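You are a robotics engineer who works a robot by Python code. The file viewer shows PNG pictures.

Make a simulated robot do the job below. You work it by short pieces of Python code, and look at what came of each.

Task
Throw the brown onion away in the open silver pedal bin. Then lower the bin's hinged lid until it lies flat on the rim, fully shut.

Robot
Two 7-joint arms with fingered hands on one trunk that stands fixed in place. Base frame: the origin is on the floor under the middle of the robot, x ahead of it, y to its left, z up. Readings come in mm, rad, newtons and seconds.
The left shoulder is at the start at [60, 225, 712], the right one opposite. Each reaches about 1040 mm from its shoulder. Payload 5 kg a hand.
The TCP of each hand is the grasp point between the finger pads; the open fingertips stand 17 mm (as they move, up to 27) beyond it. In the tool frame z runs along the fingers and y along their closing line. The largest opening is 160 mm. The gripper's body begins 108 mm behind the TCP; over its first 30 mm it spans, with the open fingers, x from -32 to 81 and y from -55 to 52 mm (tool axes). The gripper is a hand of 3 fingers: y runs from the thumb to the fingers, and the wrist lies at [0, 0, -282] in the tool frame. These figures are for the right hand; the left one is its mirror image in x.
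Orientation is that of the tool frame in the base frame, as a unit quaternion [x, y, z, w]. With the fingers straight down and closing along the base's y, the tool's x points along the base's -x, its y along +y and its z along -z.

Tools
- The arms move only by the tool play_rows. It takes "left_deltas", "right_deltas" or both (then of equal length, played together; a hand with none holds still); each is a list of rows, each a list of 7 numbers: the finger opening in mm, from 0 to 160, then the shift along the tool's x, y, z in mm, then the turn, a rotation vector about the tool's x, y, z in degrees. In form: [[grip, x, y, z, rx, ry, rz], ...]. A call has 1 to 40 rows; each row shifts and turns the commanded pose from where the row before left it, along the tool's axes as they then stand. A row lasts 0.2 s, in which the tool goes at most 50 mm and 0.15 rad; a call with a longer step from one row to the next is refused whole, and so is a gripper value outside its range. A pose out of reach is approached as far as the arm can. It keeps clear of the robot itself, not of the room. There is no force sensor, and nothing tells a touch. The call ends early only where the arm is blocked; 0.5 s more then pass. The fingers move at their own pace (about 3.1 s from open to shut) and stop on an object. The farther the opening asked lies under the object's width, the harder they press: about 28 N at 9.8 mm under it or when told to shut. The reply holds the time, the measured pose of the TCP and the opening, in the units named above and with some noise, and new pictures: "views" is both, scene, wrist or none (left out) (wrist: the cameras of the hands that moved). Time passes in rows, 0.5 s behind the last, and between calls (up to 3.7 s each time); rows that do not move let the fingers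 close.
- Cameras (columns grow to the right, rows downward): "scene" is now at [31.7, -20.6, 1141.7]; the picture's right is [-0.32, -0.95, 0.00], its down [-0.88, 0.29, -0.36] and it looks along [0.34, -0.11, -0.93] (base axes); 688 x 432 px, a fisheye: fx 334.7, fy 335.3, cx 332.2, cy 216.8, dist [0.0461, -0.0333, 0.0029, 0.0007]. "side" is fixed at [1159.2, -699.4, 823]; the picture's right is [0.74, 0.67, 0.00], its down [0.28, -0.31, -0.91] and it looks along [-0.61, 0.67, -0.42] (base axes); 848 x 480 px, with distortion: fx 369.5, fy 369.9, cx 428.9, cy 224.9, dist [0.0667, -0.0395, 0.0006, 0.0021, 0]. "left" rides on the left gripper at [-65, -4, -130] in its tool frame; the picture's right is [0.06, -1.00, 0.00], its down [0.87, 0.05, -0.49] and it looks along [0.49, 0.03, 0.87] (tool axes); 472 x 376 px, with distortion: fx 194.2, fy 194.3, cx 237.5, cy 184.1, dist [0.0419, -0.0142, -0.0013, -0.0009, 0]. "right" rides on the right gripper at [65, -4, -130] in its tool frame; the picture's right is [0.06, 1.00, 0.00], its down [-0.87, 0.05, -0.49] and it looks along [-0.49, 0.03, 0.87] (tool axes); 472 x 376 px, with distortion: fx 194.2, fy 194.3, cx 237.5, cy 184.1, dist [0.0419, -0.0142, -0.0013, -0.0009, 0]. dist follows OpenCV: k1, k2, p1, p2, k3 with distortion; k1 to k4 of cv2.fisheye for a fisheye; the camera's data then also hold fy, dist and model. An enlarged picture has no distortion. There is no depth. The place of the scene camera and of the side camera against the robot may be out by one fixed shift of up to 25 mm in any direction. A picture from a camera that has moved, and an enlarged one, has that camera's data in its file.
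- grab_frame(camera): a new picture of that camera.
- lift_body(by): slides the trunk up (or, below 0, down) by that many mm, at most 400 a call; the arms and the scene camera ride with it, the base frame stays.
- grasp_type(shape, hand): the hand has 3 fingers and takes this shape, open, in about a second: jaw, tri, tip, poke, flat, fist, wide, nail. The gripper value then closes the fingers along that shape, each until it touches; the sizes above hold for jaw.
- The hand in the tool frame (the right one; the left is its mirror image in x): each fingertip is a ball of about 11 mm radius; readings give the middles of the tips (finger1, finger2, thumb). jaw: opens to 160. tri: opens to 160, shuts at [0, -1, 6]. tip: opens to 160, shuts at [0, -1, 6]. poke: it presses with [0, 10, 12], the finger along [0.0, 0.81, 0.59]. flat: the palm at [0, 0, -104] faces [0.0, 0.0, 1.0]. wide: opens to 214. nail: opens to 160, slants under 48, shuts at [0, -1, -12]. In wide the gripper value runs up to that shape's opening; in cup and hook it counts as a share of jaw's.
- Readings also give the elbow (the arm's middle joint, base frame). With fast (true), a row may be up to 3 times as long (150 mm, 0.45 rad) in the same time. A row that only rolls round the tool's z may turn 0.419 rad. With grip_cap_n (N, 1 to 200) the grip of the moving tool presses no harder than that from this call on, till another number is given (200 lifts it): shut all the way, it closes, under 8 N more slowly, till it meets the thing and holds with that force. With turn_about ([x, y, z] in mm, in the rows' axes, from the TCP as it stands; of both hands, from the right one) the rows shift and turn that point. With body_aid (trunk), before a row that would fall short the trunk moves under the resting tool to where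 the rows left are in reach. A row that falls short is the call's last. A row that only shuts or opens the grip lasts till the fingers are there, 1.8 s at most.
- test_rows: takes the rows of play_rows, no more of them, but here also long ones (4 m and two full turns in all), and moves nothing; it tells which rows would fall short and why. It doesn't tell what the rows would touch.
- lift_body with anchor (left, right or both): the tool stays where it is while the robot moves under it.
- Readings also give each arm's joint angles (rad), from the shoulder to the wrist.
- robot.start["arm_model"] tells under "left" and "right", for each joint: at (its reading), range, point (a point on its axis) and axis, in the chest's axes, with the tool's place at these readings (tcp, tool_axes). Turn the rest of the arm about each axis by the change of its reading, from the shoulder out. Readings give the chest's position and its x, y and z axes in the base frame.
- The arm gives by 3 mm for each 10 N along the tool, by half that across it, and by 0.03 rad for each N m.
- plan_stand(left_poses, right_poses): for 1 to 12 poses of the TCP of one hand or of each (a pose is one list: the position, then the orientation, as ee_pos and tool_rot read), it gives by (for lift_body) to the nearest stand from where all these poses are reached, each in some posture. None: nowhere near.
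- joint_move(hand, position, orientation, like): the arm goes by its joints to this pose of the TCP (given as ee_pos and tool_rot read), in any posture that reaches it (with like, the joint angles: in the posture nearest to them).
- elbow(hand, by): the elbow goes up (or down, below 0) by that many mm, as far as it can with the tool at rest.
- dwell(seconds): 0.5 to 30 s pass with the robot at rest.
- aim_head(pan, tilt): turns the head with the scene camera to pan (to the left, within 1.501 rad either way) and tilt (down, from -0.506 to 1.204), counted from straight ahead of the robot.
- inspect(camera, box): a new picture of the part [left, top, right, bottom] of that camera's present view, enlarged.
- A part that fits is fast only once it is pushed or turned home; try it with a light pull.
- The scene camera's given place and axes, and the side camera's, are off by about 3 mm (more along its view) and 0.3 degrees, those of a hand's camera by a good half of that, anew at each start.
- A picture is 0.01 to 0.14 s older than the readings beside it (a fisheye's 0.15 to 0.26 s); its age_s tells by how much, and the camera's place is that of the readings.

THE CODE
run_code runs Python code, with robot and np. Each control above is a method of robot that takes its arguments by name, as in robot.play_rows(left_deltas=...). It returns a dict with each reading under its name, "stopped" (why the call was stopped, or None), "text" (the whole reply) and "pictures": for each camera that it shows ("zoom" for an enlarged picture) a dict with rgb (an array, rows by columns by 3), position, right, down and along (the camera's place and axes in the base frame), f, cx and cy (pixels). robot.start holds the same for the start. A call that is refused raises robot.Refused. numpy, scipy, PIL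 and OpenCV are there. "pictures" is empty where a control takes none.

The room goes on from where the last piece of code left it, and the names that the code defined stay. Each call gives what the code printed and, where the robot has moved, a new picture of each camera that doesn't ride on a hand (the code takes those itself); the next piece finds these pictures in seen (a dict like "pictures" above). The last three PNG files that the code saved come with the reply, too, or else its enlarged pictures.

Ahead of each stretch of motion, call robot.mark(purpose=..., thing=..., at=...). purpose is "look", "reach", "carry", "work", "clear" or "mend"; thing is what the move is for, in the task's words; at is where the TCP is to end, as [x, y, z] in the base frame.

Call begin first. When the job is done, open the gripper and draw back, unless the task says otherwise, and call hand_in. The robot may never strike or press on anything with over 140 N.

Request:
begin()

```text
The code runs in /workdir/runs/start0.
t: 0.0
left_ee_pos: [565.9, 216.1, 798.7]
left_tool_rot: [0.0, 1.0, 0.0, 0.0]
left_grip_width: 160.0
left_shape: jaw
left_fingertips: [[-15.1, 91.4, 5.8], [14.7, 90.8, 5.2], [-0.4, -92.3, 5.0]]
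left_joint angles: [-0.579, 0.36, -0.445, 1.414, -0.737, 1.758, 1.211]
left_elbow: [216.2, 275.6, 1080.5]
right_ee_pos: [672.4, -297.8, 820.3]
right_tool_rot: [0.001, 1.0, -0.001, 0.0]
right_grip_width: 159.9
right_shape: jaw
right_fingertips: [[15.0, 89.8, 6.8], [-14.7, 90.1, 6.9], [0.4, -92.1, 5.5]]
right_joint angles: [-0.202, 0.656, -0.239, 0.761, -0.962, 2.159, -2.346]
right_elbow: [329.5, -283.8, 1005.6]
trunk travel left (down, up): [-100.0, 490.0]
chest position: [0.4, -1.1, 711.1]
chest axes: [[1.0, 0.0002, -0.0001], [-0.0002, 1.0, 0.0], [0.0001, 0.0, 1.0]]
head pan, tilt: [-0.323, 1.201]
at 0 s; pictures: scene, side
```

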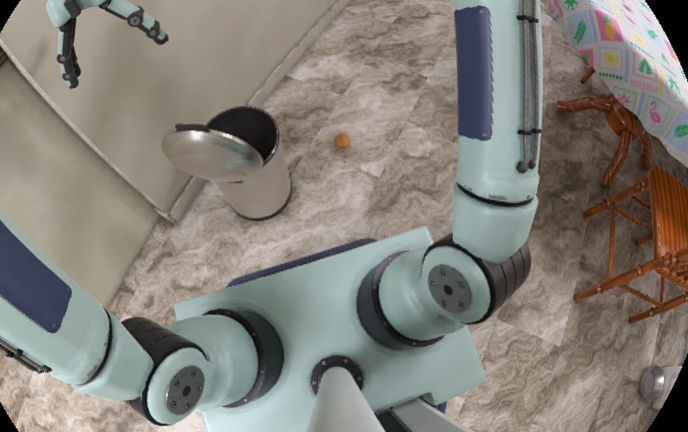

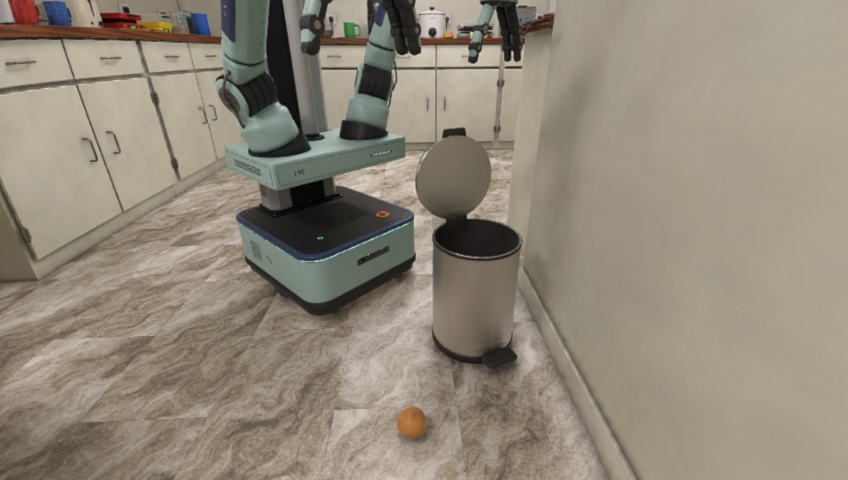

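```python
print(robot.start.keys())
print(robot.start['arm_model'])
for k,v in robot.start['pictures'].items():
    print(k,{a:b for a,b in v.items() if a!='rgb'})
from PIL import Image
def sv(p,name):
    Image.fromarray(np.asarray(p['rgb']).astype(np.uint8)).save(name)
Z={}
for nm,cam,box in [('sideBin','side',[380,110,560,380]),('sceneBin','scene',[145,85,315,235]),('sceneOn','scene',[310,115,380,165])]:
    r=robot.inspect(camera=cam,box=box)
    Z[nm]=r['pictures']['zoom']
    print(nm,{a:b for a,b in Z[nm].items() if a!='rgb'},Z[nm]['rgb'].shape)
    sv(Z[nm],nm+'.png')
```

```text
dict_keys(['stopped', 'text', 't', 'left_ee_pos', 'left_tool_rot', 'left_grip_width', 'left_shape', 'left_fingertips', 'left_joint angles', 'left_elbow', 'right_ee_pos', 'right_tool_rot', 'right_grip_width', 'right_shape', 'right_fingertips', 'right_joint angles', 'right_elbow', 'trunk travel left (down, up)', 'chest position', 'chest axes', 'head pan, tilt', 'pictures', 'arm_model'])
{'left': {'at': [-0.5798, 0.35901, -0.44593, 1.41354, -0.7374, 1.75685, 1.21039], 'range': [[-2.25147, 2.25147], [-1.46608, 2.05949], [-2.56563, 2.56563], [0.03491, 2.56563], [-2.86234, 2.86234], [-2.86234, 2.86234], [-3.00197, 3.00197]], 'point': [[59.9, 166.3, -160.3], [59.9, 224.8, 0.1], [95.3, 241.7, 114.0], [214.6, 273.2, 369.6], [330.7, 259.5, 395.0], [565.5, 216.2, 368.2], [565.5, 216.2, 298.2]], 'axis': [[-0.0001, 0.3429, 0.9394], [0.5479, 0.7859, -0.2868], [-0.2938, -0.1402, -0.9455], [0.1565, 0.9688, -0.1923], [-0.9774, 0.18, 0.1113], [-0.3056, 0.8103, 0.5], [-0.0002, 0.0001, 1.0]], 'slides': [False, False, False, False, False, False, False], 'tcp': [565.6, 216.2, 86.5], 'tool_axes': [[-1.0, -0.0002, -0.0001], [-0.0002, 1.0, -0.0001], [0.0002, -0.0001, -1.0]]}, 'right': {'at': [-0.20211, 0.65624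, -0.23841, 0.76131, -0.96133, 2.15967, -2.34607], 'range': [[-2.25147, 2.25147], [-1.46608, 2.05949], [-2.56563, 2.56563], [0.03491, 2.56563], [-2.86234, 2.86234], [-2.86234, 2.86234], [-3.00197, 3.00197]], 'point': [[59.9, -166.3, -160.3], [59.9, -224.8, 0.1], [131.9, -243.7, 94.8], [331.1, -282.6, 293.3], [436.1, -293.1, 349.7], [672.9, -298.7, 389.8], [672.9, -298.7, 319.8]], 'axis': [[0.0001, 0.3429, -0.9394], [-0.2007, 0.9203, 0.3359], [0.5976, -0.1567, 0.7864], [-0.0117, 0.9789, 0.2039], [0.9857, -0.023, 0.167], [0.6066, 0.6178, -0.5004], [0.0007, -0.001, -1.0]], 'slides': [False, False, False, False, False, False, False], 'tcp': [673.1, -298.9, 108.1], 'tool_axes': [[-1.0, 0.0003, -0.0007], [0.0003, 1.0, -0.001], [0.0007, -0.001, -1.0]]}}
scene {'position': array([  31.7,  -20.6, 1141.7]), 'right': array([-0.3165, -0.9486,  0.    ]), 'down': array([-0.8842,  0.295 , -0.3623]), 'along': array([ 0.3436, -0.1147, -0.9321]), 'f': 334.7, 'cx': 332.2, 'cy': 216.8, 'fy': 335.3, 'dist': array([ 0.0461, -0.0333,  0.0029,  0.0007]), 'model': 'fisheye', 'age_s': 0.195}
right {'position': array([ 608.4, -302.4,  950.1]), 'right': array([-6.230e-02,  9.981e-01, -5.000e-04]), 'down': array([0.8694, 0.0545, 0.4911]), 'along': array([ 0.4901,  0.0303, -0.8711]), 'f': 194.2, 'cx': 237.5, 'cy': 184.1, 'fy': 194.3, 'dist': array([ 0.0419, -0.0142, -0.0013, -0.0009,  0.    ]), 'model': 'radial', 'age_s': 0.055}
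left {'position': array([632.3, 213.4, 928.6]), 'right': array([-0.0621, -0.9981, -0.001 ]), 'down': array([-0.869 ,  0.0536,  0.492 ]), 'along': array([-0.4909,  0.0314, -0.8706]), 'f': 194.2, 'cx': 237.5, 'cy': 184.1, 'fy': 194.3, 'dist': array([ 0.0419, -0.0142, -0.0013, -0.0009,  0.    ]), 'model': 'radial', 'age_s': 0.053}
side {'position': array([1159.2, -699.4,  823. ]), 'right': array([0.7381, 0.6747, 0.    ]), 'down': array([ 0.2815, -0.308 , -0.9088]), 'along': array([-0.6132,  0.6708, -0.4173]), 'f': 369.5, 'cx': 428.9, 'cy': 224.9, 'fy': 369.9, 'dist': array([ 0.0667, -0.0395,  0.0006,  0.0021,  0.    ]), 'model': 'radial', 'age_s': 0.08}
sideBin {'position': array([1159.2, -699.4,  823. ]), 'right': array([0.7381, 0.6747, 0.    ]), 'down': array([ 0.2815, -0.308 , -0.9088]), 'along': array([-0.6132,  0.6708, -0.4173]), 'f': 666.1, 'cx': 351.0, 'cy': 205.6, 'age_s': 0.08} (482, 848, 3)
sceneBin {'position': array([  31.7,  -20.6, 1141.7]), 'right': array([-0.3165, -0.9486,  0.    ]), 'down': array([-0.8842,  0.295 , -0.3623]), 'along': array([ 0.3436, -0.1147, -0.9321]), 'f': 1143.2, 'cx': 746.6, 'cy': 572.2, 'age_s': 0.195} (688, 688, 3)
sceneOn {'position': array([  31.7,  -20.6, 1141.7]), 'right': array([-0.3165, -0.9486,  0.    ]), 'down': array([-0.8842,  0.295 , -0.3623]), 'along': array([ 0.3436, -0.1147, -0.9321]), 'f': 2566.5, 'cx': 242.4, 'cy': 946.4, 'age_s': 0.195} (688, 688, 3)
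at 0 s; pictures: sideBin.png, sceneBin.png, sceneOn.png
```

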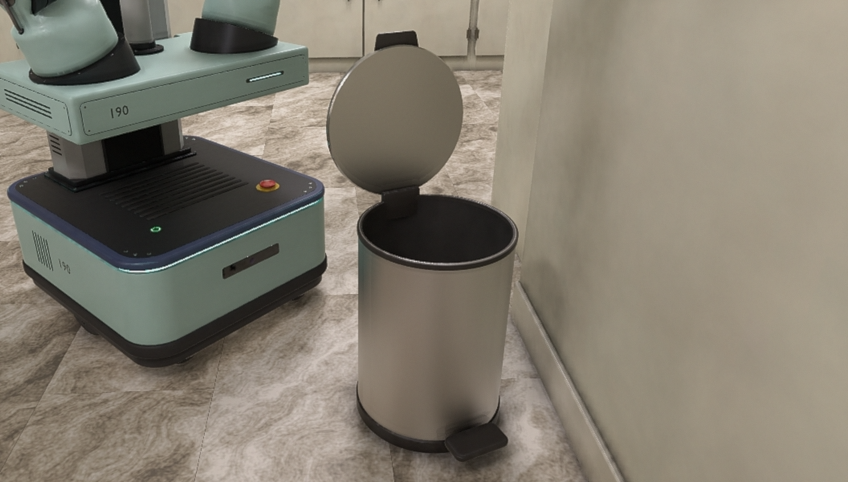

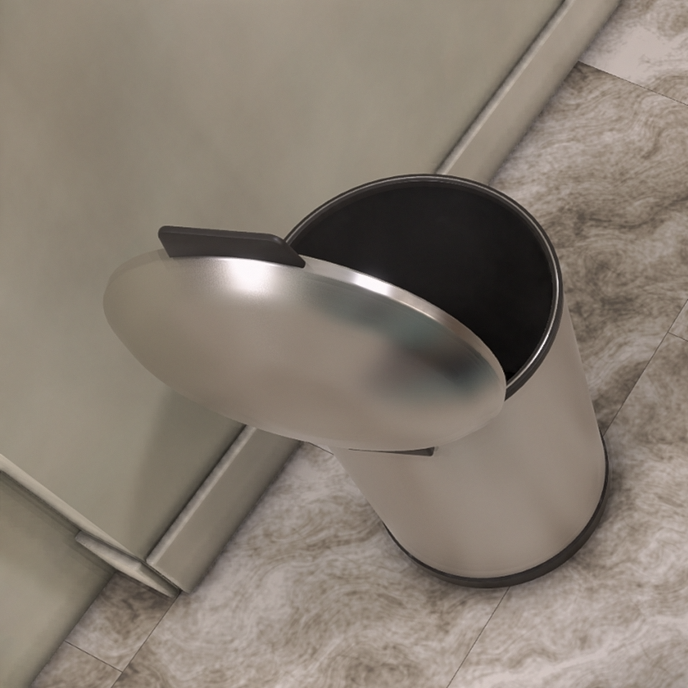

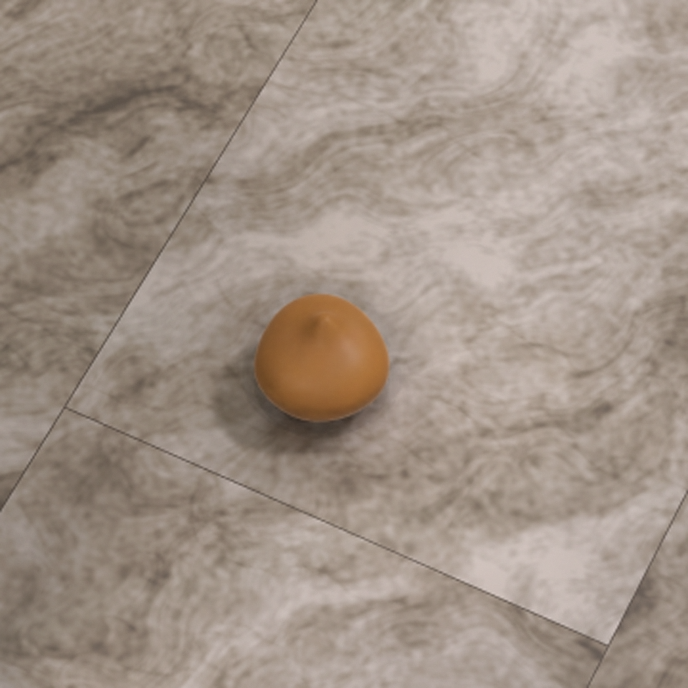

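```python
for nm,cam,box in [('sideOn','side',[380,400,450,445]),('sideLid','side',[400,118,540,268])]:
    r=robot.inspect(camera=cam,box=box)
    Z[nm]=r['pictures']['zoom']
    print(nm,{a:b for a,b in Z[nm].items() if a!='rgb'},Z[nm]['rgb'].shape)
    sv(Z[nm],nm+'.png')
S=robot.start['pictures']
im=np.hstack([S['left']['rgb'],S['right']['rgb']])
Image.fromarray(im.astype(np.uint8)).resize((1888,752),Image.LANCZOS).save('hands.png')
```

```text
sideOn {'position': array([1159.2, -699.4,  823. ]), 'right': array([0.7381, 0.6747, 0.    ]), 'down': array([ 0.2815, -0.308 , -0.9088]), 'along': array([-0.6132,  0.6708, -0.4173]), 'f': 4114.2, 'cx': 578.6, 'cy': -1920.5, 'age_s': 0.08} (482, 848, 3)
sideLid {'position': array([1159.2, -699.4,  823. ]), 'right': array([0.7381, 0.6747, 0.    ]), 'down': array([ 0.2815, -0.308 , -0.9088]), 'along': array([-0.6132,  0.6708, -0.4173]), 'f': 1192.8, 'cx': 292.8, 'cy': 342.9, 'age_s': 0.08} (482, 848, 3)
at 0 s; pictures: sideOn.png, sideLid.png, hands.png
```

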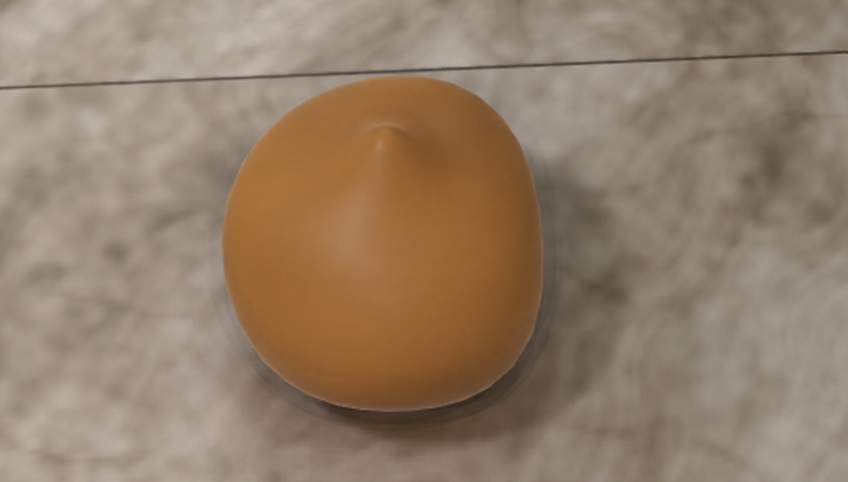

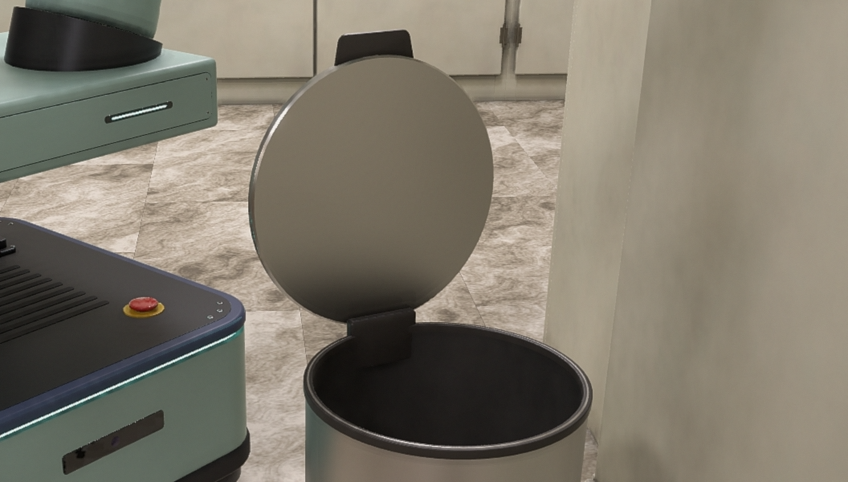

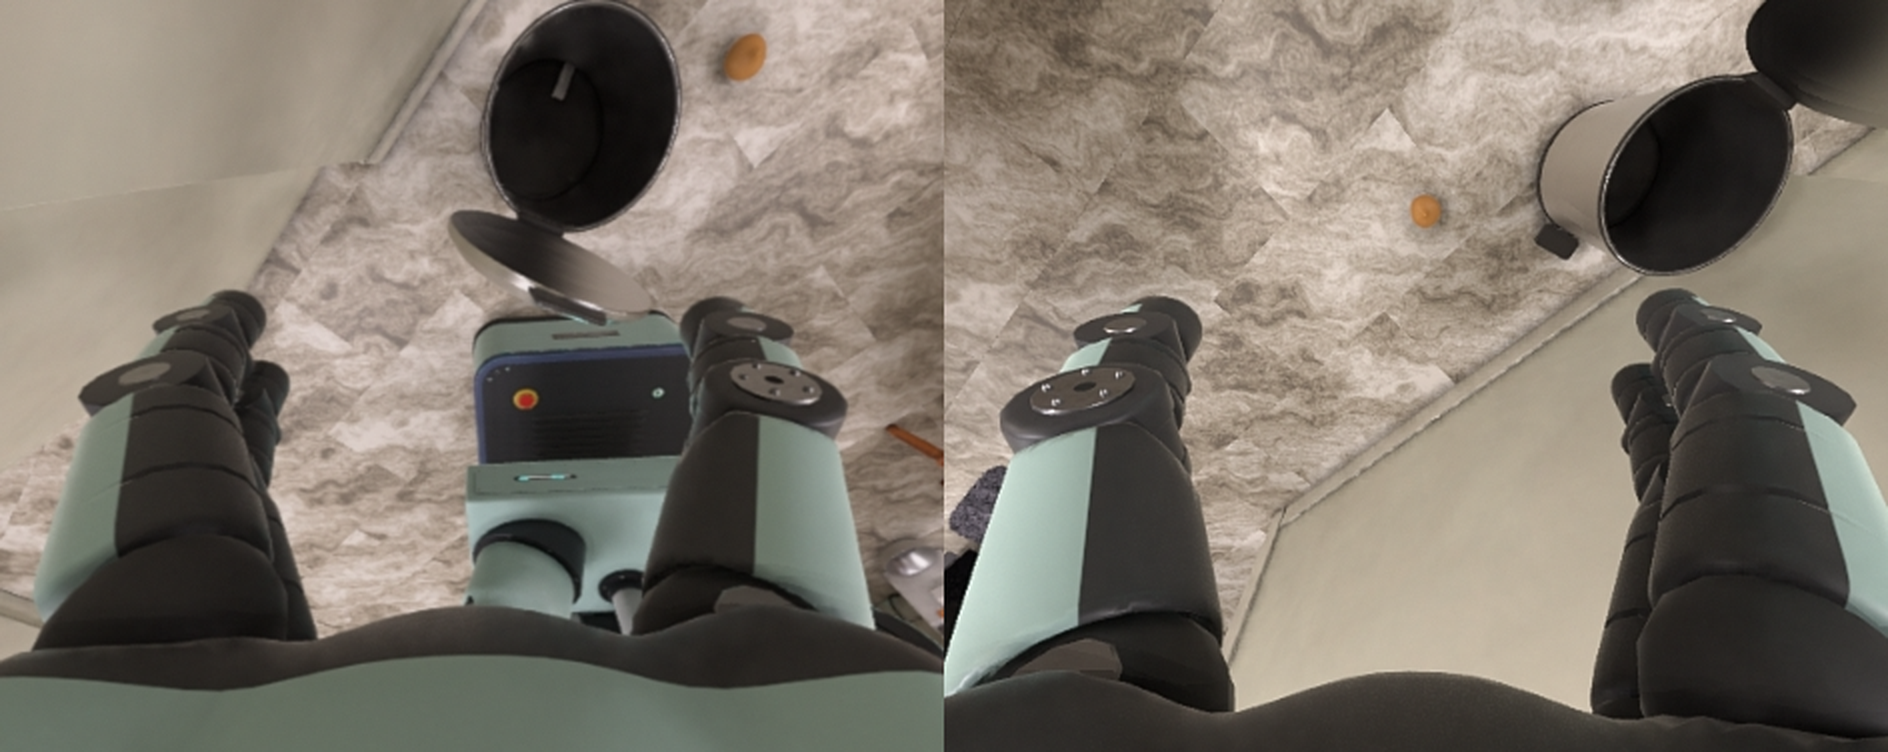

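```python
for nm,cam,box in [('lBin','left',[210,0,400,175]),('rBin','right',[285,0,472,150]),('rOn','right',[215,85,267,127])]:
    r=robot.inspect(camera=cam,box=box)
    Z[nm]=r['pictures']['zoom']
    print(nm,{a:b for a,b in Z[nm].items() if a!='rgb'},Z[nm]['rgb'].shape)
    im=Image.fromarray(Z[nm]['rgb'].astype(np.uint8)); im.resize((im.width*2,im.height*2),Image.LANCZOS).save(nm+'.png')
```

```text
lBin {'position': array([632.3, 213.4, 928.6]), 'right': array([-0.0621, -0.9981, -0.001 ]), 'down': array([-0.869 ,  0.0536,  0.492 ]), 'along': array([-0.4909,  0.0314, -0.8706]), 'f': 429.8, 'cx': 89.8, 'cy': 395.5, 'age_s': 0.053} (376, 472, 3)
rBin {'position': array([ 608.4, -302.4,  950.1]), 'right': array([-6.230e-02,  9.981e-01, -5.000e-04]), 'down': array([0.8694, 0.0545, 0.4911]), 'along': array([ 0.4901,  0.0303, -0.8711]), 'f': 498.4, 'cx': -118.3, 'cy': 460.3, 'age_s': 0.055} (376, 472, 3)
rOn {'position': array([ 608.4, -302.4,  950.1]), 'right': array([-6.230e-02,  9.981e-01, -5.000e-04]), 'down': array([0.8694, 0.0545, 0.4911]), 'along': array([ 0.4901,  0.0303, -0.8711]), 'f': 1772.9, 'cx': 203.8, 'cy': 894.2, 'age_s': 0.055} (376, 472, 3)
at 0 s; pictures: lBin.png, rBin.png, rOn.png
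```

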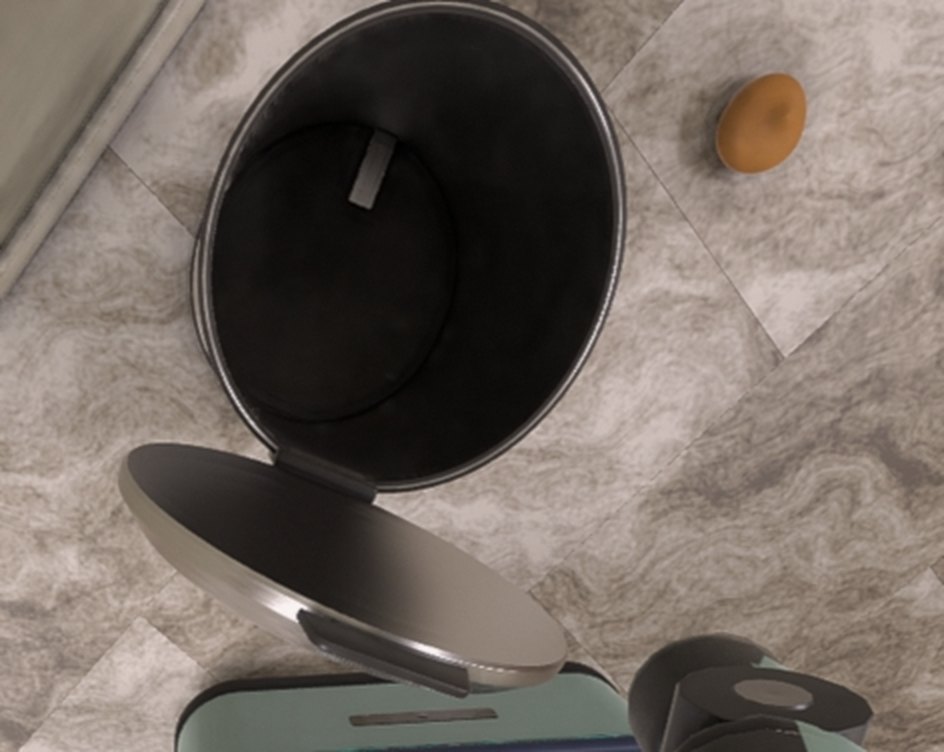

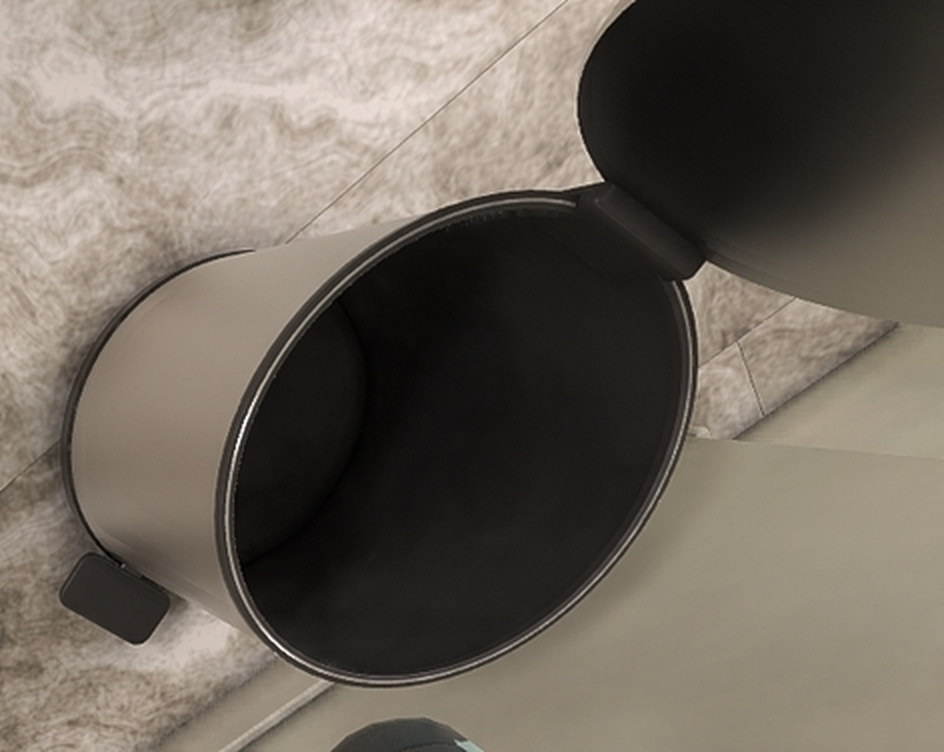

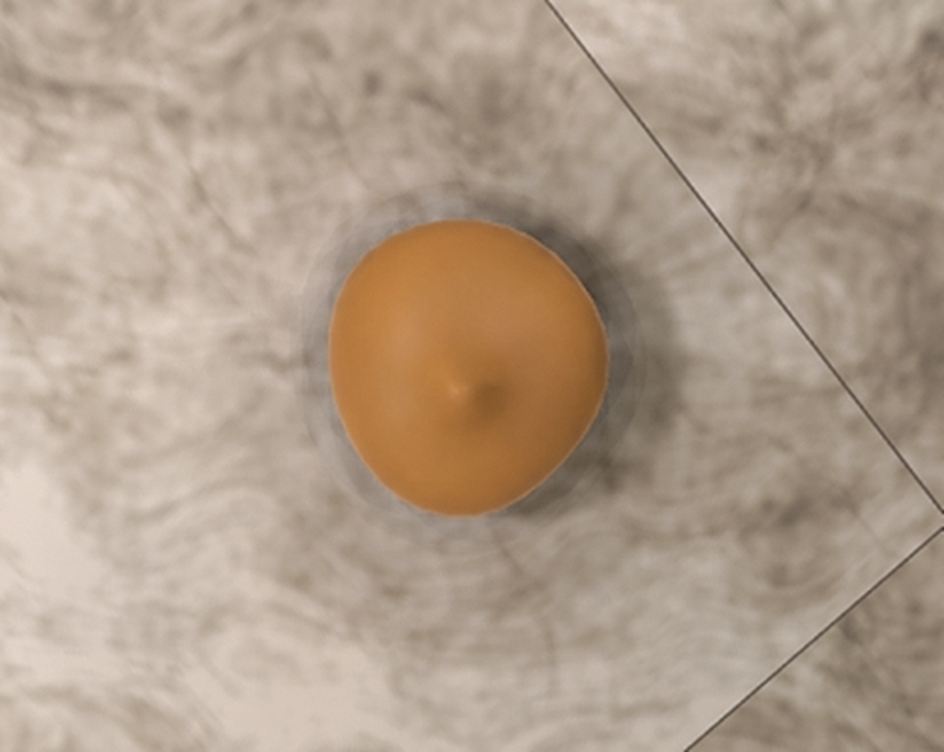

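```python
def ray(p,u,v):
    d=p['along']+p['right']*(u-p['cx'])/p['f']+p['down']*(v-p['cy'])/p['f']
    return np.array(p['position'],float),d/np.linalg.norm(d)
def proj(p,X):
    d=np.asarray(X,float)-p['position']
    z=d@p['along']
    return np.stack([p['cx']+p['f']*(d@p['right'])/z,p['cy']+p['f']*(d@p['down'])/z],-1)
def tri(rs):
    A=np.zeros((3,3));b=np.zeros(3)
    for o,d in rs:
        M=np.eye(3)-np.outer(d,d);A+=M;b+=M@o
    X=np.linalg.solve(A,b)
    return X,[np.round((np.eye(3)-np.outer(d,d))@(X-o),1) for o,d in rs]
def onz(r,z):
    o,d=r; return o+d*(z-o[2])/d[2]
oc=[ray(Z['rOn'],467/2,366/2),ray(Z['lBin'],761/2,123/2),ray(Z['sceneOn'],322,360),ray(Z['sideOn'],384,245)]
print(tri(oc[:2]));print(tri(oc))
for r in oc: print(onz(r,30))
ot=[ray(Z['rOn'],458/2,390/2),ray(Z['lBin'],785/2,115/2),ray(Z['sceneOn'],323,316),ray(Z['sideOn'],383,132)]
print(tri(ot[:2]));print(tri(ot))
# tile corner
tc=[ray(Z['rOn'],948/2,523/2),ray(Z['lBin'],786/2,357/2),ray(Z['sceneOn'],65,407)]
print(tri(tc[:2]))
for r in tc: print(onz(r,0))
print('onion dia', 140*920/1772.9, 148*920/1772.9, 133*1290/2566.5, 320*950/4114*0.87)
```

```text
(array([ 732.50551046, -280.66563842,   24.38530666]), [array([ 2.5, -0.1,  0.3]), array([-2.5,  0.1, -0.3])])
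(array([ 727.72425553, -283.52352489,   39.69472259]), [array([-0.2, -2.6, -0.1]), array([-6. , -8.7,  4.1]), array([ 1.8, 11.1, -1.6]), array([ 4.4,  0.2, -2.4])])
[ 729.25449092 -280.72854232   30.        ]
[ 734.37551791 -277.84957588   30.        ]
[ 733.03402441 -297.46858937   30.        ]
[ 716.55096205 -277.26831      30.        ]
(array([ 733.76953915, -283.08628865,   52.91787942]), [array([ 2. , -0.1,  0.3]), array([-2. ,  0.1, -0.3])])
(array([ 728.61968345, -284.02337347,   74.18014814]), [array([-0.2, -0.5, -0. ]), array([-5.3, -9.9,  5. ]), array([ 0.9, 10.7, -2.2]), array([ 4.6, -0.2, -2.8])])
(array([ 644.31595675, -186.38184888,  328.76954147]), [array([-64. ,  20.4,  -7.3]), array([ 64. , -20.4,   7.3])])
[ 763.05807518 -154.43642095    0.        ]
[ 552.71642827 -366.93153679    0.        ]
[ 767.05267179 -168.83058212    0.        ]
onion dia 72.64933160358734 76.8007219809352 66.84979544126242 64.2877977637336
at 0 s; pictures: none, as the robot has not moved
```

```python
from scipy.optimize import least_squares
rim={'lBin':np.array([(626,215),(607,100),(540,22),(300,47),(235,138),(201,260),(222,375),(255,432),(400,491),(480,467),(560,398),(608,310)])/2,
'rBin':np.array([(216,500),(235,410),(290,315),(380,240),(460,202),(530,190),(697,360),(685,450),(640,535),(560,615),(470,668),(380,688),(290,664),(235,600)])/2,
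'sideLid':np.array([(304,385),(315,353),(450,323),(520,334),(570,360),(593,395),(580,425),(540,447),(470,458),(400,454),(340,431)]),
'sceneBin':np.array([(290,235),(340,194),(420,174),(490,187),(545,230),(564,295),(552,345),(520,390)])}
def res(x,keys):
    out=[]
    for k in keys:
        p=dict(Z[k])
        if k.startswith('side'): p['position']=p['position']+x[4:7]
        if k.startswith('scene'): p['position']=p['position']+x[7:10]
        for u,v in rim[k]:
            P=onz(ray(p,u,v),x[2]); out.append(np.hypot(*(P[:2]-x[:2]))-x[3])
    ps=dict(Z['sideOn']);ps['position']=ps['position']+x[4:7]
    pc=dict(Z['sceneOn']);pc['position']=pc['position']+x[7:10]
    for pts in [((467/2,366/2),(761/2,123/2),(322,360),(384,245)),((458/2,390/2),(785/2,115/2),(323,316),(383,132))]:
        X,e=tri([ray(p,*q) for p,q in zip([Z['rOn'],Z['lBin'],pc,ps],pts)])
        for p,q in zip([Z['rOn'],Z['lBin'],pc,ps],pts):
            o,d=ray(p,*q); out+=list((np.eye(3)-np.outer(d,d))@(X-o))
    out+=list(x[4:]/15)
    return np.array(out)
f=least_squares(res,[600,30,380,110,0,0,0,0,0,0],args=(list(rim),));print(f.x.round(1),np.round(f.fun,1))
f2=least_squares(lambda x:res(np.r_[x,np.zeros(6)],['lBin','rBin'])[:26],[600,30,380,110]);print(f2.x.round(1),f2.fun.round(1))
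```

```text
[638.7  79.2 342.6 124.9  -0.   14.4 -22.7  11.5  13.1 -21. ] [-1.9  1.   0.5  0.5 -2.4 -3.  -5.  -4.  -4.1 -3.6 -3.5 -3.  -0.4  1.9
  3.4  1.2  1.4  1.9  3.3  5.3  3.8 -0.7 -2.  -1.6 -2.2 -2.6 -2.9  1.6
  3.5  4.9 -0.8 -2.1 -0.9  1.2  3.2  6.8  2.4 -1.7  1.1  0.9  0.1 -0.3
 -1.2 -0.7  0.8  2.   2.5  0.3 -3.1 -1.3  0.3  0.8  0.5  0.4  0.3 -1.7
 -1.1  2.1  4.5  0.4 -2.4 -2.4  1.1 -0.1  0.  -0.1  0.4 -2.1 -1.4 -0.
  1.  -1.5  0.8  0.9 -1.4]
[638.5  79.1 344.3 123.9] [-1.8  1.3  1.   1.6 -1.3 -1.8 -4.  -3.2 -3.7 -3.4 -3.5 -3.   1.1  3.4
  4.6  2.2  2.1  2.4  3.   5.   3.5 -0.7 -1.6 -0.9 -1.  -1.2]
at 0 s; pictures: none, as the robot has not moved
```

```python
for nm,cam,box in [('sideTab','side',[425,120,485,155]),('sideHinge','side',[425,200,495,240]),('sceneTab','scene',[160,105,230,150]),('lTab','left',[255,125,325,180]),('lHinge','left',[245,88,305,135]),('rHinge','right',[390,22,445,66])]:
    r=robot.inspect(camera=cam,box=box)
    Z[nm]=r['pictures']['zoom']
    print(nm,Z[nm]['rgb'].shape)
def gam(a,g=0.6): return (255*(np.asarray(a)/255.)**g).astype(np.uint8)
Image.fromarray(np.vstack([gam(Z['sideTab']['rgb']),gam(Z['sideHinge']['rgb'])])).save('a.png')
Image.fromarray(gam(Z['sceneTab']['rgb'])).save('b.png')
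im=Image.fromarray(np.hstack([gam(Z[k]['rgb']) for k in ['lTab','lHinge','rHinge']]));im.save('c.png')
```

```text
sideTab (482, 848, 3)
sideHinge (482, 848, 3)
sceneTab (688, 688, 3)
lTab (376, 472, 3)
lHinge (376, 472, 3)
rHinge (376, 472, 3)
at 0 s; pictures: a.png, b.png, c.png
```

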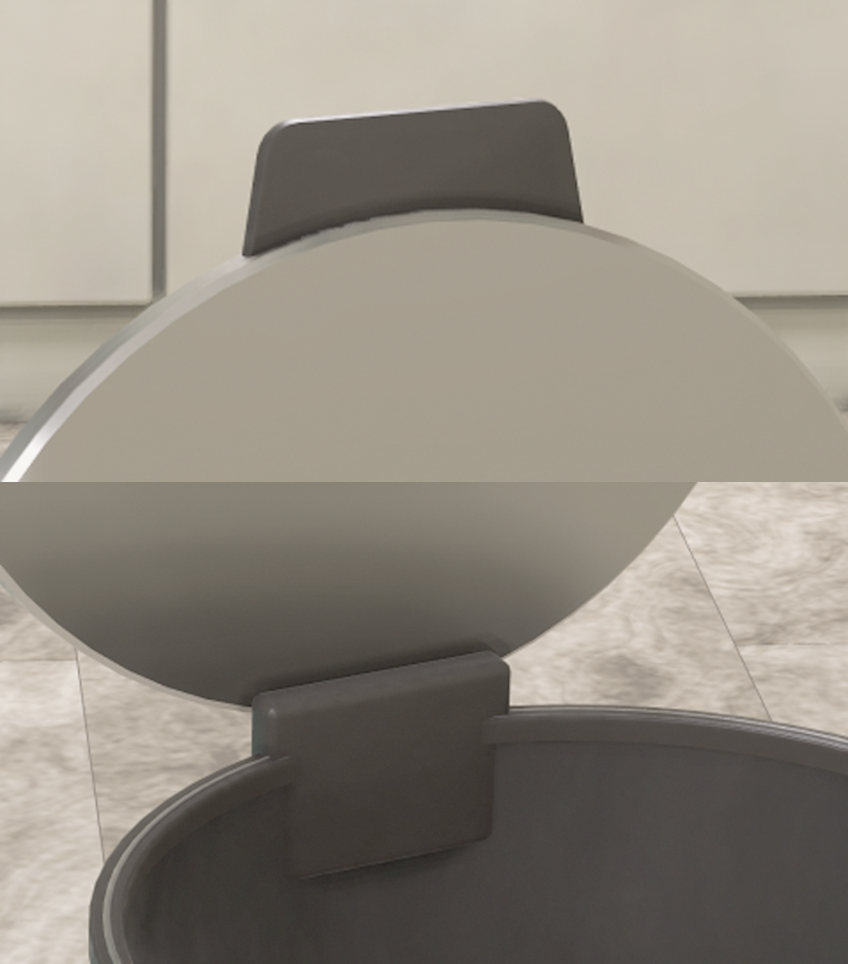

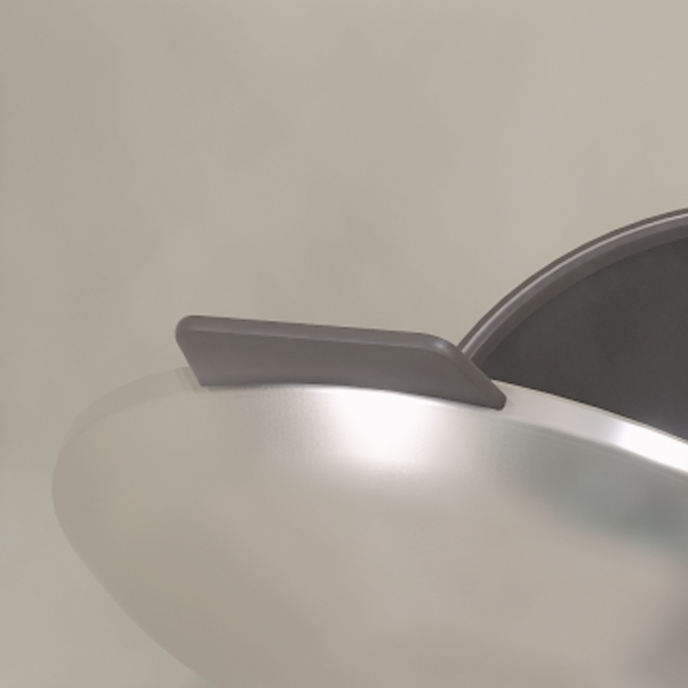

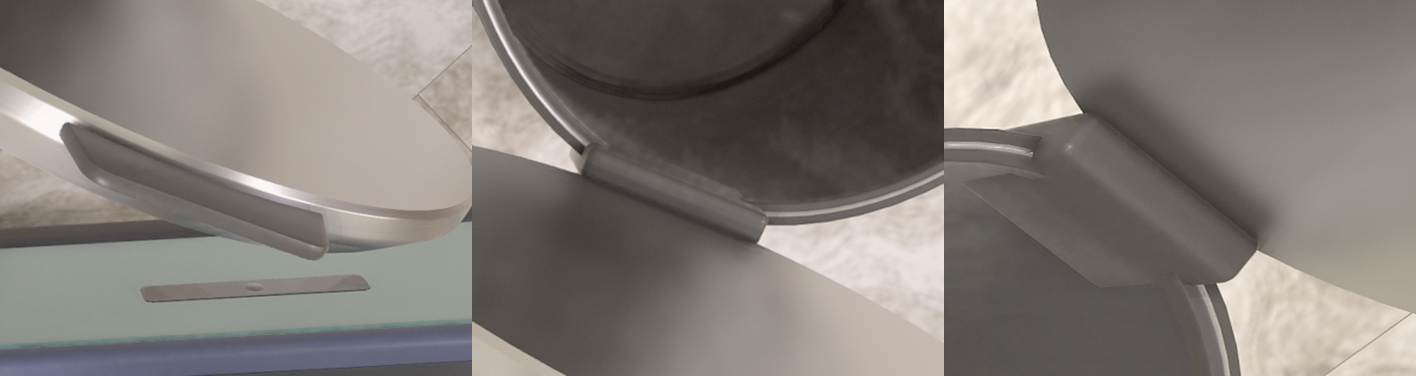

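```python
from scipy.spatial.transform import Rotation as Rot
camof=lambda k:'side' if k.startswith('side') else 'scene' if k.startswith('scene') else 'left' if k[0]=='l' else 'right'
CI={'side':0,'scene':1,'left':2,'right':3}
def adj(p,c,x):
    p=dict(p); i=CI[c]; R=Rot.from_rotvec(x[6*i:6*i+3]*np.pi/180).as_matrix()
    p['position']=p['position']+x[6*i+3:6*i+6]+(x[24:27] if i<2 else 0)
    for a in ['right','down','along']: p[a]=R@p[a]
    return p
pts={'on':{'rOn':(467/2,366/2),'lBin':(761/2,123/2),'sceneOn':(322,360),'sideOn':(384,245)},
'ontip':{'rOn':(458/2,390/2),'lBin':(785/2,115/2),'sceneOn':(323,316),'sideOn':(383,132)},
'tile':{'rOn':(948/2,523/2),'sceneOn':(65,407)},
'tabL':{'sideTab':(555,104),'sceneTab':(184,322),'lTab':(94,181)},
'tabR':{'sideTab':(275,127),'sceneTab':(443,343),'lTab':(322,254)},
'tabLb':{'sideTab':(583,223),'lTab':(66,124)},
'tabRb':{'sideTab':(248,256),'lTab':(322,214)},
'hR':{'sideHinge':(271,712-482),'rHinge':(1071-944,147),'lHinge':(765-472,215)},
'hL':{'sideHinge':(503,662-482),'rHinge':(1230-944,279),'lHinge':(592-472,148)},
}
lid={'sideLid':np.array([(255,205),(264,160),(300,96),(380,57),(430,66),(470,100),(493,172),(480,237),(440,293),(300,303),(268,262)]),
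'rBin':np.array([(580,110),(590,155),(590,55),(625,5),(760,290),(850,313),(930,326)])/2,
'lBin':np.array([(128,460),(160,443),(230,451),(450,538),(520,590),(562,645),(540,667),(480,666),(400,643),(300,599),(200,540),(150,498)])/2}
def frame(x):
    cx,cy,h,r,yaw,ang,back,hz,lr,lc,off=x
    a=np.array([np.cos(yaw),np.sin(yaw),0]);b=np.array([-a[1],a[0],0]);up=np.array([0,0,1.])
    H=np.array([cx,cy,h+hz])-a*back
    e=a*np.cos(ang)+up*np.sin(ang); n=-a*np.sin(ang)+up*np.cos(ang)
    return a,b,H,e,n
def res(x):
    c=x[:27];cx,cy,h,r,yaw,ang,back,lr,lc=x[27:]
    out=[]
    for i in range(4):
        s=1 if i<2 else .55
        out+=list(c[6*i:6*i+3]/(0.25*s))+list(c[6*i+3:6*i+6]/(3*s))
    out+=list(c[24:27]/15)
    for k in rim:
        p=adj(Z[k],camof(k),c)
        for u,v in rim[k]:
            P=onz(ray(p,u,v),h); out.append((np.hypot(P[0]-cx,P[1]-cy)-r)/1.5)
    PP={}
    for nm,obs in pts.items():
        rs=[ray(adj(Z[k],camof(k),c),*q) for k,q in obs.items()]
        X,_=tri(rs);PP[nm]=X
        for o,d in rs: out+=list((np.eye(3)-np.outer(d,d))@(X-o)/1.5)
    out.append(PP['tile'][2]/1)
    a,b,H,e,n=frame([cx,cy,h,r,yaw,ang,back,0,lr,lc,0])
    th=np.linspace(0,2*np.pi,1441)
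    C=H+e*lc+lr*(np.outer(np.cos(th),e)+np.outer(np.sin(th),b))
    for k in lid:
        p=adj(Z[k],camof(k),c)
        for u,v in lid[k]:
            o,d=ray(p,u,v); W=C-o; out.append(np.min(np.linalg.norm(W-np.outer(W@d,d),axis=1))/1.5)
    res.PP=PP
    return np.array(out)
x0=np.r_[np.zeros(24),5,14,-20,638,79,343,124,-0.4,1.7,125,122,130]
f=least_squares(res,x0,diff_step=None,loss='soft_l1',x_scale='jac');X=f.x;res(X)
np.set_printoptions(suppress=True,linewidth=170)
print(X[:24].reshape(4,6).round(2),X[24:27].round(1));print(X[27:].round(3));print(f.fun.round(1))
cx,cy,h,r,yaw,ang,back,lr,lc=X[27:]
a,b,H,e,n=frame([cx,cy,h,r,yaw,ang,back,0,lr,lc,0])
print(np.degrees([yaw,ang]),H)
for k,v in res.PP.items():
    d=v-np.array([cx,cy,0]); print(k,v.round(1),'bin',np.round([d@a,d@b,d[2]],1),'lid e,n',np.round([(v-H)@e,(v-H)@n],1))
```

```text
[[-0.65 -0.37  0.01 -0.49  0.32  2.85]
 [-0.08 -0.07  0.17  0.53  0.02 -3.7 ]
 [-0.16  0.21 -0.05 -0.96  0.    6.16]
 [-0.1  -0.02 -0.04  0.94 -0.1  -1.6 ]] [ 1.  10.2 -7.4]
[637.794  76.281 344.65  124.623  -0.415   1.662 121.46  121.994 130.455]
[-2.6 -1.5  0.  -0.2  0.1  0.9 -0.3 -0.3  0.7  0.2  0.  -1.2 -1.2  1.5 -0.4 -0.6  0.   3.7 -0.8 -0.2 -0.3  0.6 -0.1 -1.   0.1  0.7 -0.5 -0.8  0.5 -0.3 -0.1 -1.6 -1.2
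 -1.8 -0.8 -0.3 -0.2 -0.7 -0.9  0.1  1.2  1.6 -0.4 -0.7 -0.6  0.4  2.1  1.7 -0.6 -0.8 -0.1 -0.3 -0.8 -1.2  1.7  1.2  2.6 -0.1 -0.5 -0.1  0.4  0.9  3.2  1.1 -0.1  1.2
  0.4 -0.4 -0.5 -0.5  0.4  2.1 -0.1 -0.4 -0.  -0.2  0.1 -0.1  0.3  0.4  0.1 -0.  -0.1 -0.  -0.   1.   0.   0.2 -0.7  0.4 -0.2  0.1 -0.2  0.1 -0.4 -0.3 -0.  -0.  -0.
  0.   0.   0.  -0.3 -0.   0.8 -0.6  0.2 -0.5  0.8 -0.2 -0.3 -0.1  0.   0.3 -0.1 -0.2 -0.2  0.2  0.2 -0.2 -0.  -0.   0.   0.   0.  -0.   0.1  0.  -0.  -0.1 -0.   0.
  0.3  0.4  0.2  0.  -0.4 -0.3 -0.4  0.   0.1  0.8  0.5 -0.2 -0.5  0.   0.1 -0.3 -0.6  0.1 -0.1  0.3  1.4  0.   0.4  0.4  0.1  0.2  0.1  0.7  0.1  0.6  0.3  0.2  0.4
  1.   0.6  0.1  0.1  0.5  0.7  0.8  1.   0.1  0.1  0.1  0.5  0.2  0.3  0.3  0.2]
[-23.77163779  95.22106149] [526.63805616 125.24040874 344.64980085]
on [ 729.9 -283.2   32. ] bin [ 229.2 -291.9   32. ] lid e,n [-343.3 -320.8]
ontip [ 730.8 -283.6   66.7] bin [ 230.2 -291.9   66.7] lid e,n [-308.7 -324.9]
tile [ 764.2 -156.7   -0.1] bin [ 209.5 -162.3   -0.1] lid e,n [-373.5 -298.3]
tabL [512.9 166.3 617.5] bin [-150.5   32.   617.5] lid e,n [274.3   4.1]
tabR [488.1 107.2 617.5] bin [-149.4  -32.1  617.5] lid e,n [274.3   3. ]
tabLb [518.5 170.5 592.1] bin [-147.1   38.1  592.1] lid e,n [248.8   3. ]
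tabRb [488.3  99.6 592.4] bin [-146.2  -39.   592.4] lid e,n [249.    2.1]
hR [518.9  92.6 359. ] bin [-115.4  -33.   359. ] lid e,n [13.7 -7.3]
hL [545.5 153.6 359.7] bin [-115.6   33.6  359.7] lid e,n [14.4 -7.2]
at 0 s; pictures: none, as the robot has not moved
```

```python
CAL=X[:27].copy()
def A_(k): return adj(Z[k],camof(k),CAL)
BC=np.array([638.,77.,0]); av=np.array([np.cos(yaw),np.sin(yaw),0]); bv=np.array([-av[1],av[0],0]); up=np.array([0,0,1.])
def tobin(P): d=np.asarray(P)-BC; return np.stack([d@av,d@bv,d[...,2]],-1)
def frombin(a_,b_,z_): return BC+av*a_+bv*b_+up*z_
W=[]
for k,q in [('sceneBin',(186,592)),('sceneBin',(300,445)),('sceneBin',(575,65)),('sideBin',(590,482)),('sideBin',(512,320)),('lBin',(0,150)),('lBin',(102,2))]:
    P=onz(ray(A_(k),*q),0);W.append(P);print(k,P.round(),tobin(P).round())
AM=robot.start['arm_model'];CH=np.array(robot.start['chest position'])
def fk(q,hand='right',ch=None):
    m=AM[hand];R=np.eye(3);t=np.zeros(3);P=[]
    for i in range(7):
        p=np.array(m['point'][i]);ax=np.array(m['axis'][i]);ax=ax/np.linalg.norm(ax)
        P.append(R@p+t)
        Ri=Rot.from_rotvec(ax*(q[i]-m['at'][i])).as_matrix()
        t=t+R@(p-Ri@p);R=R@Ri
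    c=CH if ch is None else ch
    return R@np.array(m['tcp'])+t+c,R@np.array(m['tool_axes']).T,np.array(P)+c
lo,hi=np.array(AM['right']['range']).T
def ik(p,R,q0,ch=None,w=3):
    def f(q):
        pp,RR,_=fk(q,ch=ch)
        return np.r_[pp-p,300*Rot.from_matrix(RR@R.T).as_rotvec(),w*(q-q0)]
    s=least_squares(f,np.clip(q0,lo+.051,hi-.051),bounds=(lo+.05,hi-.05))
    return s.x,np.linalg.norm(s.fun[:6])
q0=np.array(robot.start['right_joint angles'])
print(fk(q0))
Rd=np.diag([-1.,1,-1])
ON=np.array([730.5,-282,32])
for tilt in [0,10,15,20,25,30]:
  for yw in [0,30,60]:
    R=Rot.from_euler('y',-tilt,degrees=True).as_matrix()@Rot.from_euler('z',yw,degrees=True).as_matrix()@Rd
    q,er=ik(ON,R,q0);print(tilt,yw,q.round(2),round(er,1),fk(q)[2][3].round())
```

```text
sceneBin [616. 418.   0.] [-158.  303.    0.]
sceneBin [751. 273.   0.] [ 25. 225.   0.]
sceneBin [1185. -160.    0.] [596.   4.   0.]
sideBin [929. 100.   0.] [257. 139.   0.]
sideBin [624. 395.   0.] [-141.  285.    0.]
lBin [643. 381.   0.] [-118.  280.    0.]
lBin [842. 178.   0.] [146. 175.   0.]
(array([ 673.60930545, -300.68591504,  819.38259412]), array([[-0.99999881,  0.00085906,  0.00149127],
       [ 0.00085623,  0.99999737, -0.00236838],
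       [-0.001493  , -0.00236731, -0.99999683]]), array([[  60.3       , -167.4       ,  550.8       ],
       [  60.30000509, -225.90000176,  711.19999936],
       [ 132.27918148, -244.81780542,  805.91227349],
       [ 331.4359579 , -283.78644055, 1004.44218025],
       [ 436.40623299, -294.34412172, 1060.88672576],
       [ 673.18636312, -300.10043669, 1101.08181019],
       [ 673.24178643, -300.19619964, 1031.08189764]]))
0 0 [ 0.28  1.95  0.01  0.21 -0.72  1.05 -1.88] 17.3 [ 405. -255.  504.]
0 30 [ 0.28  1.95  0.04  0.21 -0.75  1.05 -2.4 ] 17.3 [ 405. -255.  504.]
0 60 [ 0.28  1.95  0.06  0.21 -0.78  1.05 -2.92] 17.3 [ 405. -255.  504.]
10 0 [ 0.29  1.78 -0.03  0.63 -0.69  0.6  -1.6 ] 0.2 [ 429. -288.  559.]
10 30 [ 0.32  1.78  0.06  0.63 -0.83  0.62 -2.08] 0.1 [ 427. -295.  557.]
10 60 [ 0.34  1.78  0.13  0.63 -0.93  0.64 -2.57] 0.1 [ 425. -300.  554.]
15 0 [ 0.26  1.72 -0.13  0.81 -0.58  0.36 -1.48] 0.2 [ 438. -290.  583.]
15 30 [ 0.31  1.72 -0.01  0.81 -0.85  0.39 -1.86] 0.2 [ 434. -304.  579.]
15 60 [ 0.35  1.72  0.08  0.81 -1.04  0.43 -2.31] 0.1 [ 430. -315.  575.]
20 0 [ 0.2   1.7  -0.25  0.93 -0.33  0.13 -1.5 ] 0.2 [ 444. -279.  597.]
20 30 [ 0.23  1.69 -0.19  0.93 -0.65  0.15 -1.77] 0.2 [ 442. -288.  596.]
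20 60 [ 0.28  1.69 -0.1   0.93 -1.02  0.19 -2.04] 0.2 [ 438. -302.  593.]
25 0 [ 0.19  1.69 -0.29  1.02 -0.11 -0.07 -1.59] 0.2 [ 445. -277.  602.]
25 30 [ 0.18  1.7  -0.31  1.02 -0.34 -0.07 -1.86] 0.2 [ 446. -272.  602.]
25 60 [ 0.16  1.7  -0.34  1.02 -0.55 -0.08 -2.13] 0.3 [ 447. -267.  602.]
30 0 [ 0.22  1.69 -0.25  1.08  0.03 -0.24 -1.69] 0.2 [ 443. -287.  600.]
30 30 [ 0.18  1.7  -0.32  1.08 -0.13 -0.25 -1.97] 0.2 [ 446. -272.  601.]
30 60 [ 0.13  1.72 -0.4   1.08 -0.27 -0.26 -2.25] 0.2 [ 447. -257.  601.]
at 0 s; pictures: none, as the robot has not moved
```

```python
from scipy.spatial.transform import Slerp
from scipy.interpolate import CubicSpline, PchipInterpolator
def Rz(d): return Rot.from_euler('z',d,degrees=True).as_matrix()
def Ry(d): return Rot.from_euler('y',d,degrees=True).as_matrix()
def Rpose(yw,tilt): return Rz(yw)@Ry(-tilt)@Rd
cmd={'p':np.array(robot.start['right_ee_pos'],float),'R':Rot.from_quat(robot.start['right_tool_rot']).as_matrix(),'g':160.}
def torows(poses,start=None):
    s=start or cmd; p,R=s['p'],s['R'];rows=[]
    for pn,Rn,g in poses:
        rows.append([float(g)]+list(map(float,R.T@(pn-p)))+list(map(float,Rot.from_matrix(R.T@Rn).as_rotvec(degrees=True))));p,R=pn,Rn
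    return rows
def path(wps,vmax=45,wmax=0.12,start=None,ramp=3,gfun=None):
    # smooth path through waypoints (p,R,g), eased at both ends
    s=start or cmd; W=[(s['p'],s['R'],s['g'])]+[(np.array(p,float),R,g) for p,R,g in wps]
    L=[0]
    for (p0,R0,_),(p1,R1,_) in zip(W,W[1:]):
        L.append(L[-1]+max(np.linalg.norm(p1-p0)/vmax,Rot.from_matrix(R0.T@R1).magnitude()/wmax,1e-3))
    cs=PchipInterpolator(L,np.array([w[0] for w in W]));sl=Slerp(L,Rot.from_matrix([w[1] for w in W]))
    u=np.linspace(0,L[-1],600);P=cs(u);Rs=sl(u)
    c=np.r_[0,np.cumsum(np.maximum(np.linalg.norm(np.diff(P,axis=0),axis=1)/vmax,(Rs[:-1].inv()*Rs[1:]).magnitude()/wmax)+1e-9)]
    n=1
    while True:
        w=np.array([min(1,(i+1)/ramp,(n-i)/ramp) for i in range(n)])
        if w.sum()>=c[-1]: break
        n+=1
    uu=np.clip(np.interp(np.cumsum(w)/w.sum()*c[-1],c,u),0,L[-1])
    return [(cs(t),sl(t).as_matrix(),float(np.interp(t,L,[w[2] for w in W]))) for t in uu]
def play(poses,**kw):
    r=robot.play_rows(right_deltas=torows(poses),**kw)
    cmd['p'],cmd['R'],cmd['g']=poses[-1]
    Rm=Rot.from_quat(r['right_tool_rot']).as_matrix()
    print('stopped',r['stopped'],'t',r['t'],'pos',r['right_ee_pos'],'err',(np.array(r['right_ee_pos'])-cmd['p']).round(1),'rot err',Rot.from_matrix(Rm@cmd['R'].T).as_rotvec(degrees=True).round(2),'grip',r['right_grip_width'])
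    print(r['right_fingertips'],r['right_joint angles'],r['right_elbow'],r['chest position'])
    return r
HG=frombin(-126,0,349)
def lidpose(th,phi,e_=264,b_=-22,n_=0):
    t=np.radians(th);ph=np.radians(phi)
    e=av*np.cos(t)+up*np.sin(t);n=-av*np.sin(t)+up*np.cos(t)
    z=-np.cos(ph)*e+np.sin(ph)*bv
    R=np.stack([np.cross(n,z),n,z],1)
    tip=HG+e*e_+bv*b_+n*n_
    return tip-z*6,R
Rg=Rpose(0,12)
seq=[(ON+[0,0,6]-Rg[:,2]*110,Rg,110),(ON+[0,0,6],Rg,110),(ON+[-20,0,200],Rg,60),(np.array([670,-170,440.]),Rpose(35,12),60),(frombin(5,-10,430),Rpose(60,12),60),(frombin(5,0,260),Rpose(60,10),60),(frombin(5,-10,430),Rpose(60,15),60),(frombin(-20,-100,600),Rpose(66,45),60)]
for phi in [75]:
    for th in [95,80,60,40,20,0]: seq.append((*lidpose(th,phi),10))
q=q0
for p,R,g in seq:
    q,er=ik(p,R,q);P=fk(q)[2];print(p.round(),q.round(2),round(er,1),'elbow',P[3].round(),'wrist',P[6].round(),tobin(P[6]).round())
print(robot.test_rows(right_deltas=torows(seq))['text'])
```

```text
[ 708. -282.  146.] [ 0.12  1.4  -0.22  1.25 -0.45  0.29 -1.46] 0.2 elbow [ 459. -291.  721.] wrist [ 664. -282.  353.] [ 168. -318.  353.]
[ 730. -282.   38.] [ 0.24  1.73 -0.16  0.75 -0.47  0.47 -1.61] 0.1 elbow [ 438. -282.  582.] wrist [ 686. -282.  245.] [ 189. -309.  245.]
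[ 710. -282.  232.] [ 0.06  1.21 -0.23  1.4  -0.43  0.34 -1.49] 0.1 elbow [ 449. -292.  799.] wrist [ 667. -282.  439.] [ 171. -317.  439.]
[ 670. -170.  440.] [-0.06  0.8  -0.02  1.68 -0.59  0.62 -1.97] 0.0 elbow [ 375. -297.  954.] wrist [ 634. -195.  647.] [ 106. -251.  647.]
[639.  66. 430.] [-0.33  1.01  0.09  1.53 -0.66  0.72 -2.05] 0.0 elbow [ 401. -175.  922.] wrist [617.  28. 637.] [  0. -54. 637.]
[643.  75. 260.] [-0.3   1.35  0.02  1.35 -0.68  0.55 -1.99] 0.0 elbow [ 442. -130.  800.] wrist [624.  43. 468.] [  1. -37. 468.]
[639.  66. 430.] [-0.3   0.99  0.1   1.58 -0.65  0.63 -2.03] 0.0 elbow [ 400. -187.  925.] wrist [611.  18. 634.] [ -1. -65. 634.]
[579.  -6. 600.] [ 0.5   0.61  0.82  2.09 -0.51  0.3  -2.31] 0.1 elbow [ 296. -423.  973.] wrist [ 519. -143.  750.] [ -21. -250.  750.]
[490. 112. 614.] [ 0.5   0.89  0.84  2.46 -0.27 -0.68 -2.33] 0.1 elbow [ 362. -429.  885.] wrist [404. -74. 668.] [-154. -232.  668.]
[554.  84. 611.] [ 0.72  1.06  1.05  2.24 -0.42 -0.22 -2.32] 0.1 elbow [ 353. -488.  805.] wrist [ 480. -107.  664.] [ -70. -232.  664.]
[633.  49. 579.] [ 0.81  1.31  1.15  1.91 -0.41  0.26 -2.43] 0.1 elbow [ 355. -501.  704.] wrist [ 576. -149.  626.] [  34. -232.  626.]
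[698.  20. 520.] [ 0.78  1.5   1.15  1.54 -0.36  0.64 -2.48] 0.0 elbow [ 370. -473.  636.] wrist [ 654. -184.  555.] [ 119. -232.  555.]
[740.   2. 440.] [ 0.69  1.68  1.1   1.13 -0.34  1.   -2.5 ] 0.1 elbow [ 388. -419.  578.] wrist [ 704. -206.  459.] [ 175. -232.  459.]
[755.  -5. 349.] [ 0.52  1.9   1.07  0.56 -0.36  1.44 -2.51] 0.2 elbow [ 402. -323.  520.] wrist [ 722. -214.  349.] [ 194. -232.  349.]
every row is in reach
right fingertips at the last pose, as now bent (base frame): [[741.0, 4.0, 439.0], [771.0, -1.0, 439.0], [756.0, 0.0, 257.0]]
at 0 s; pictures: scene, side
```

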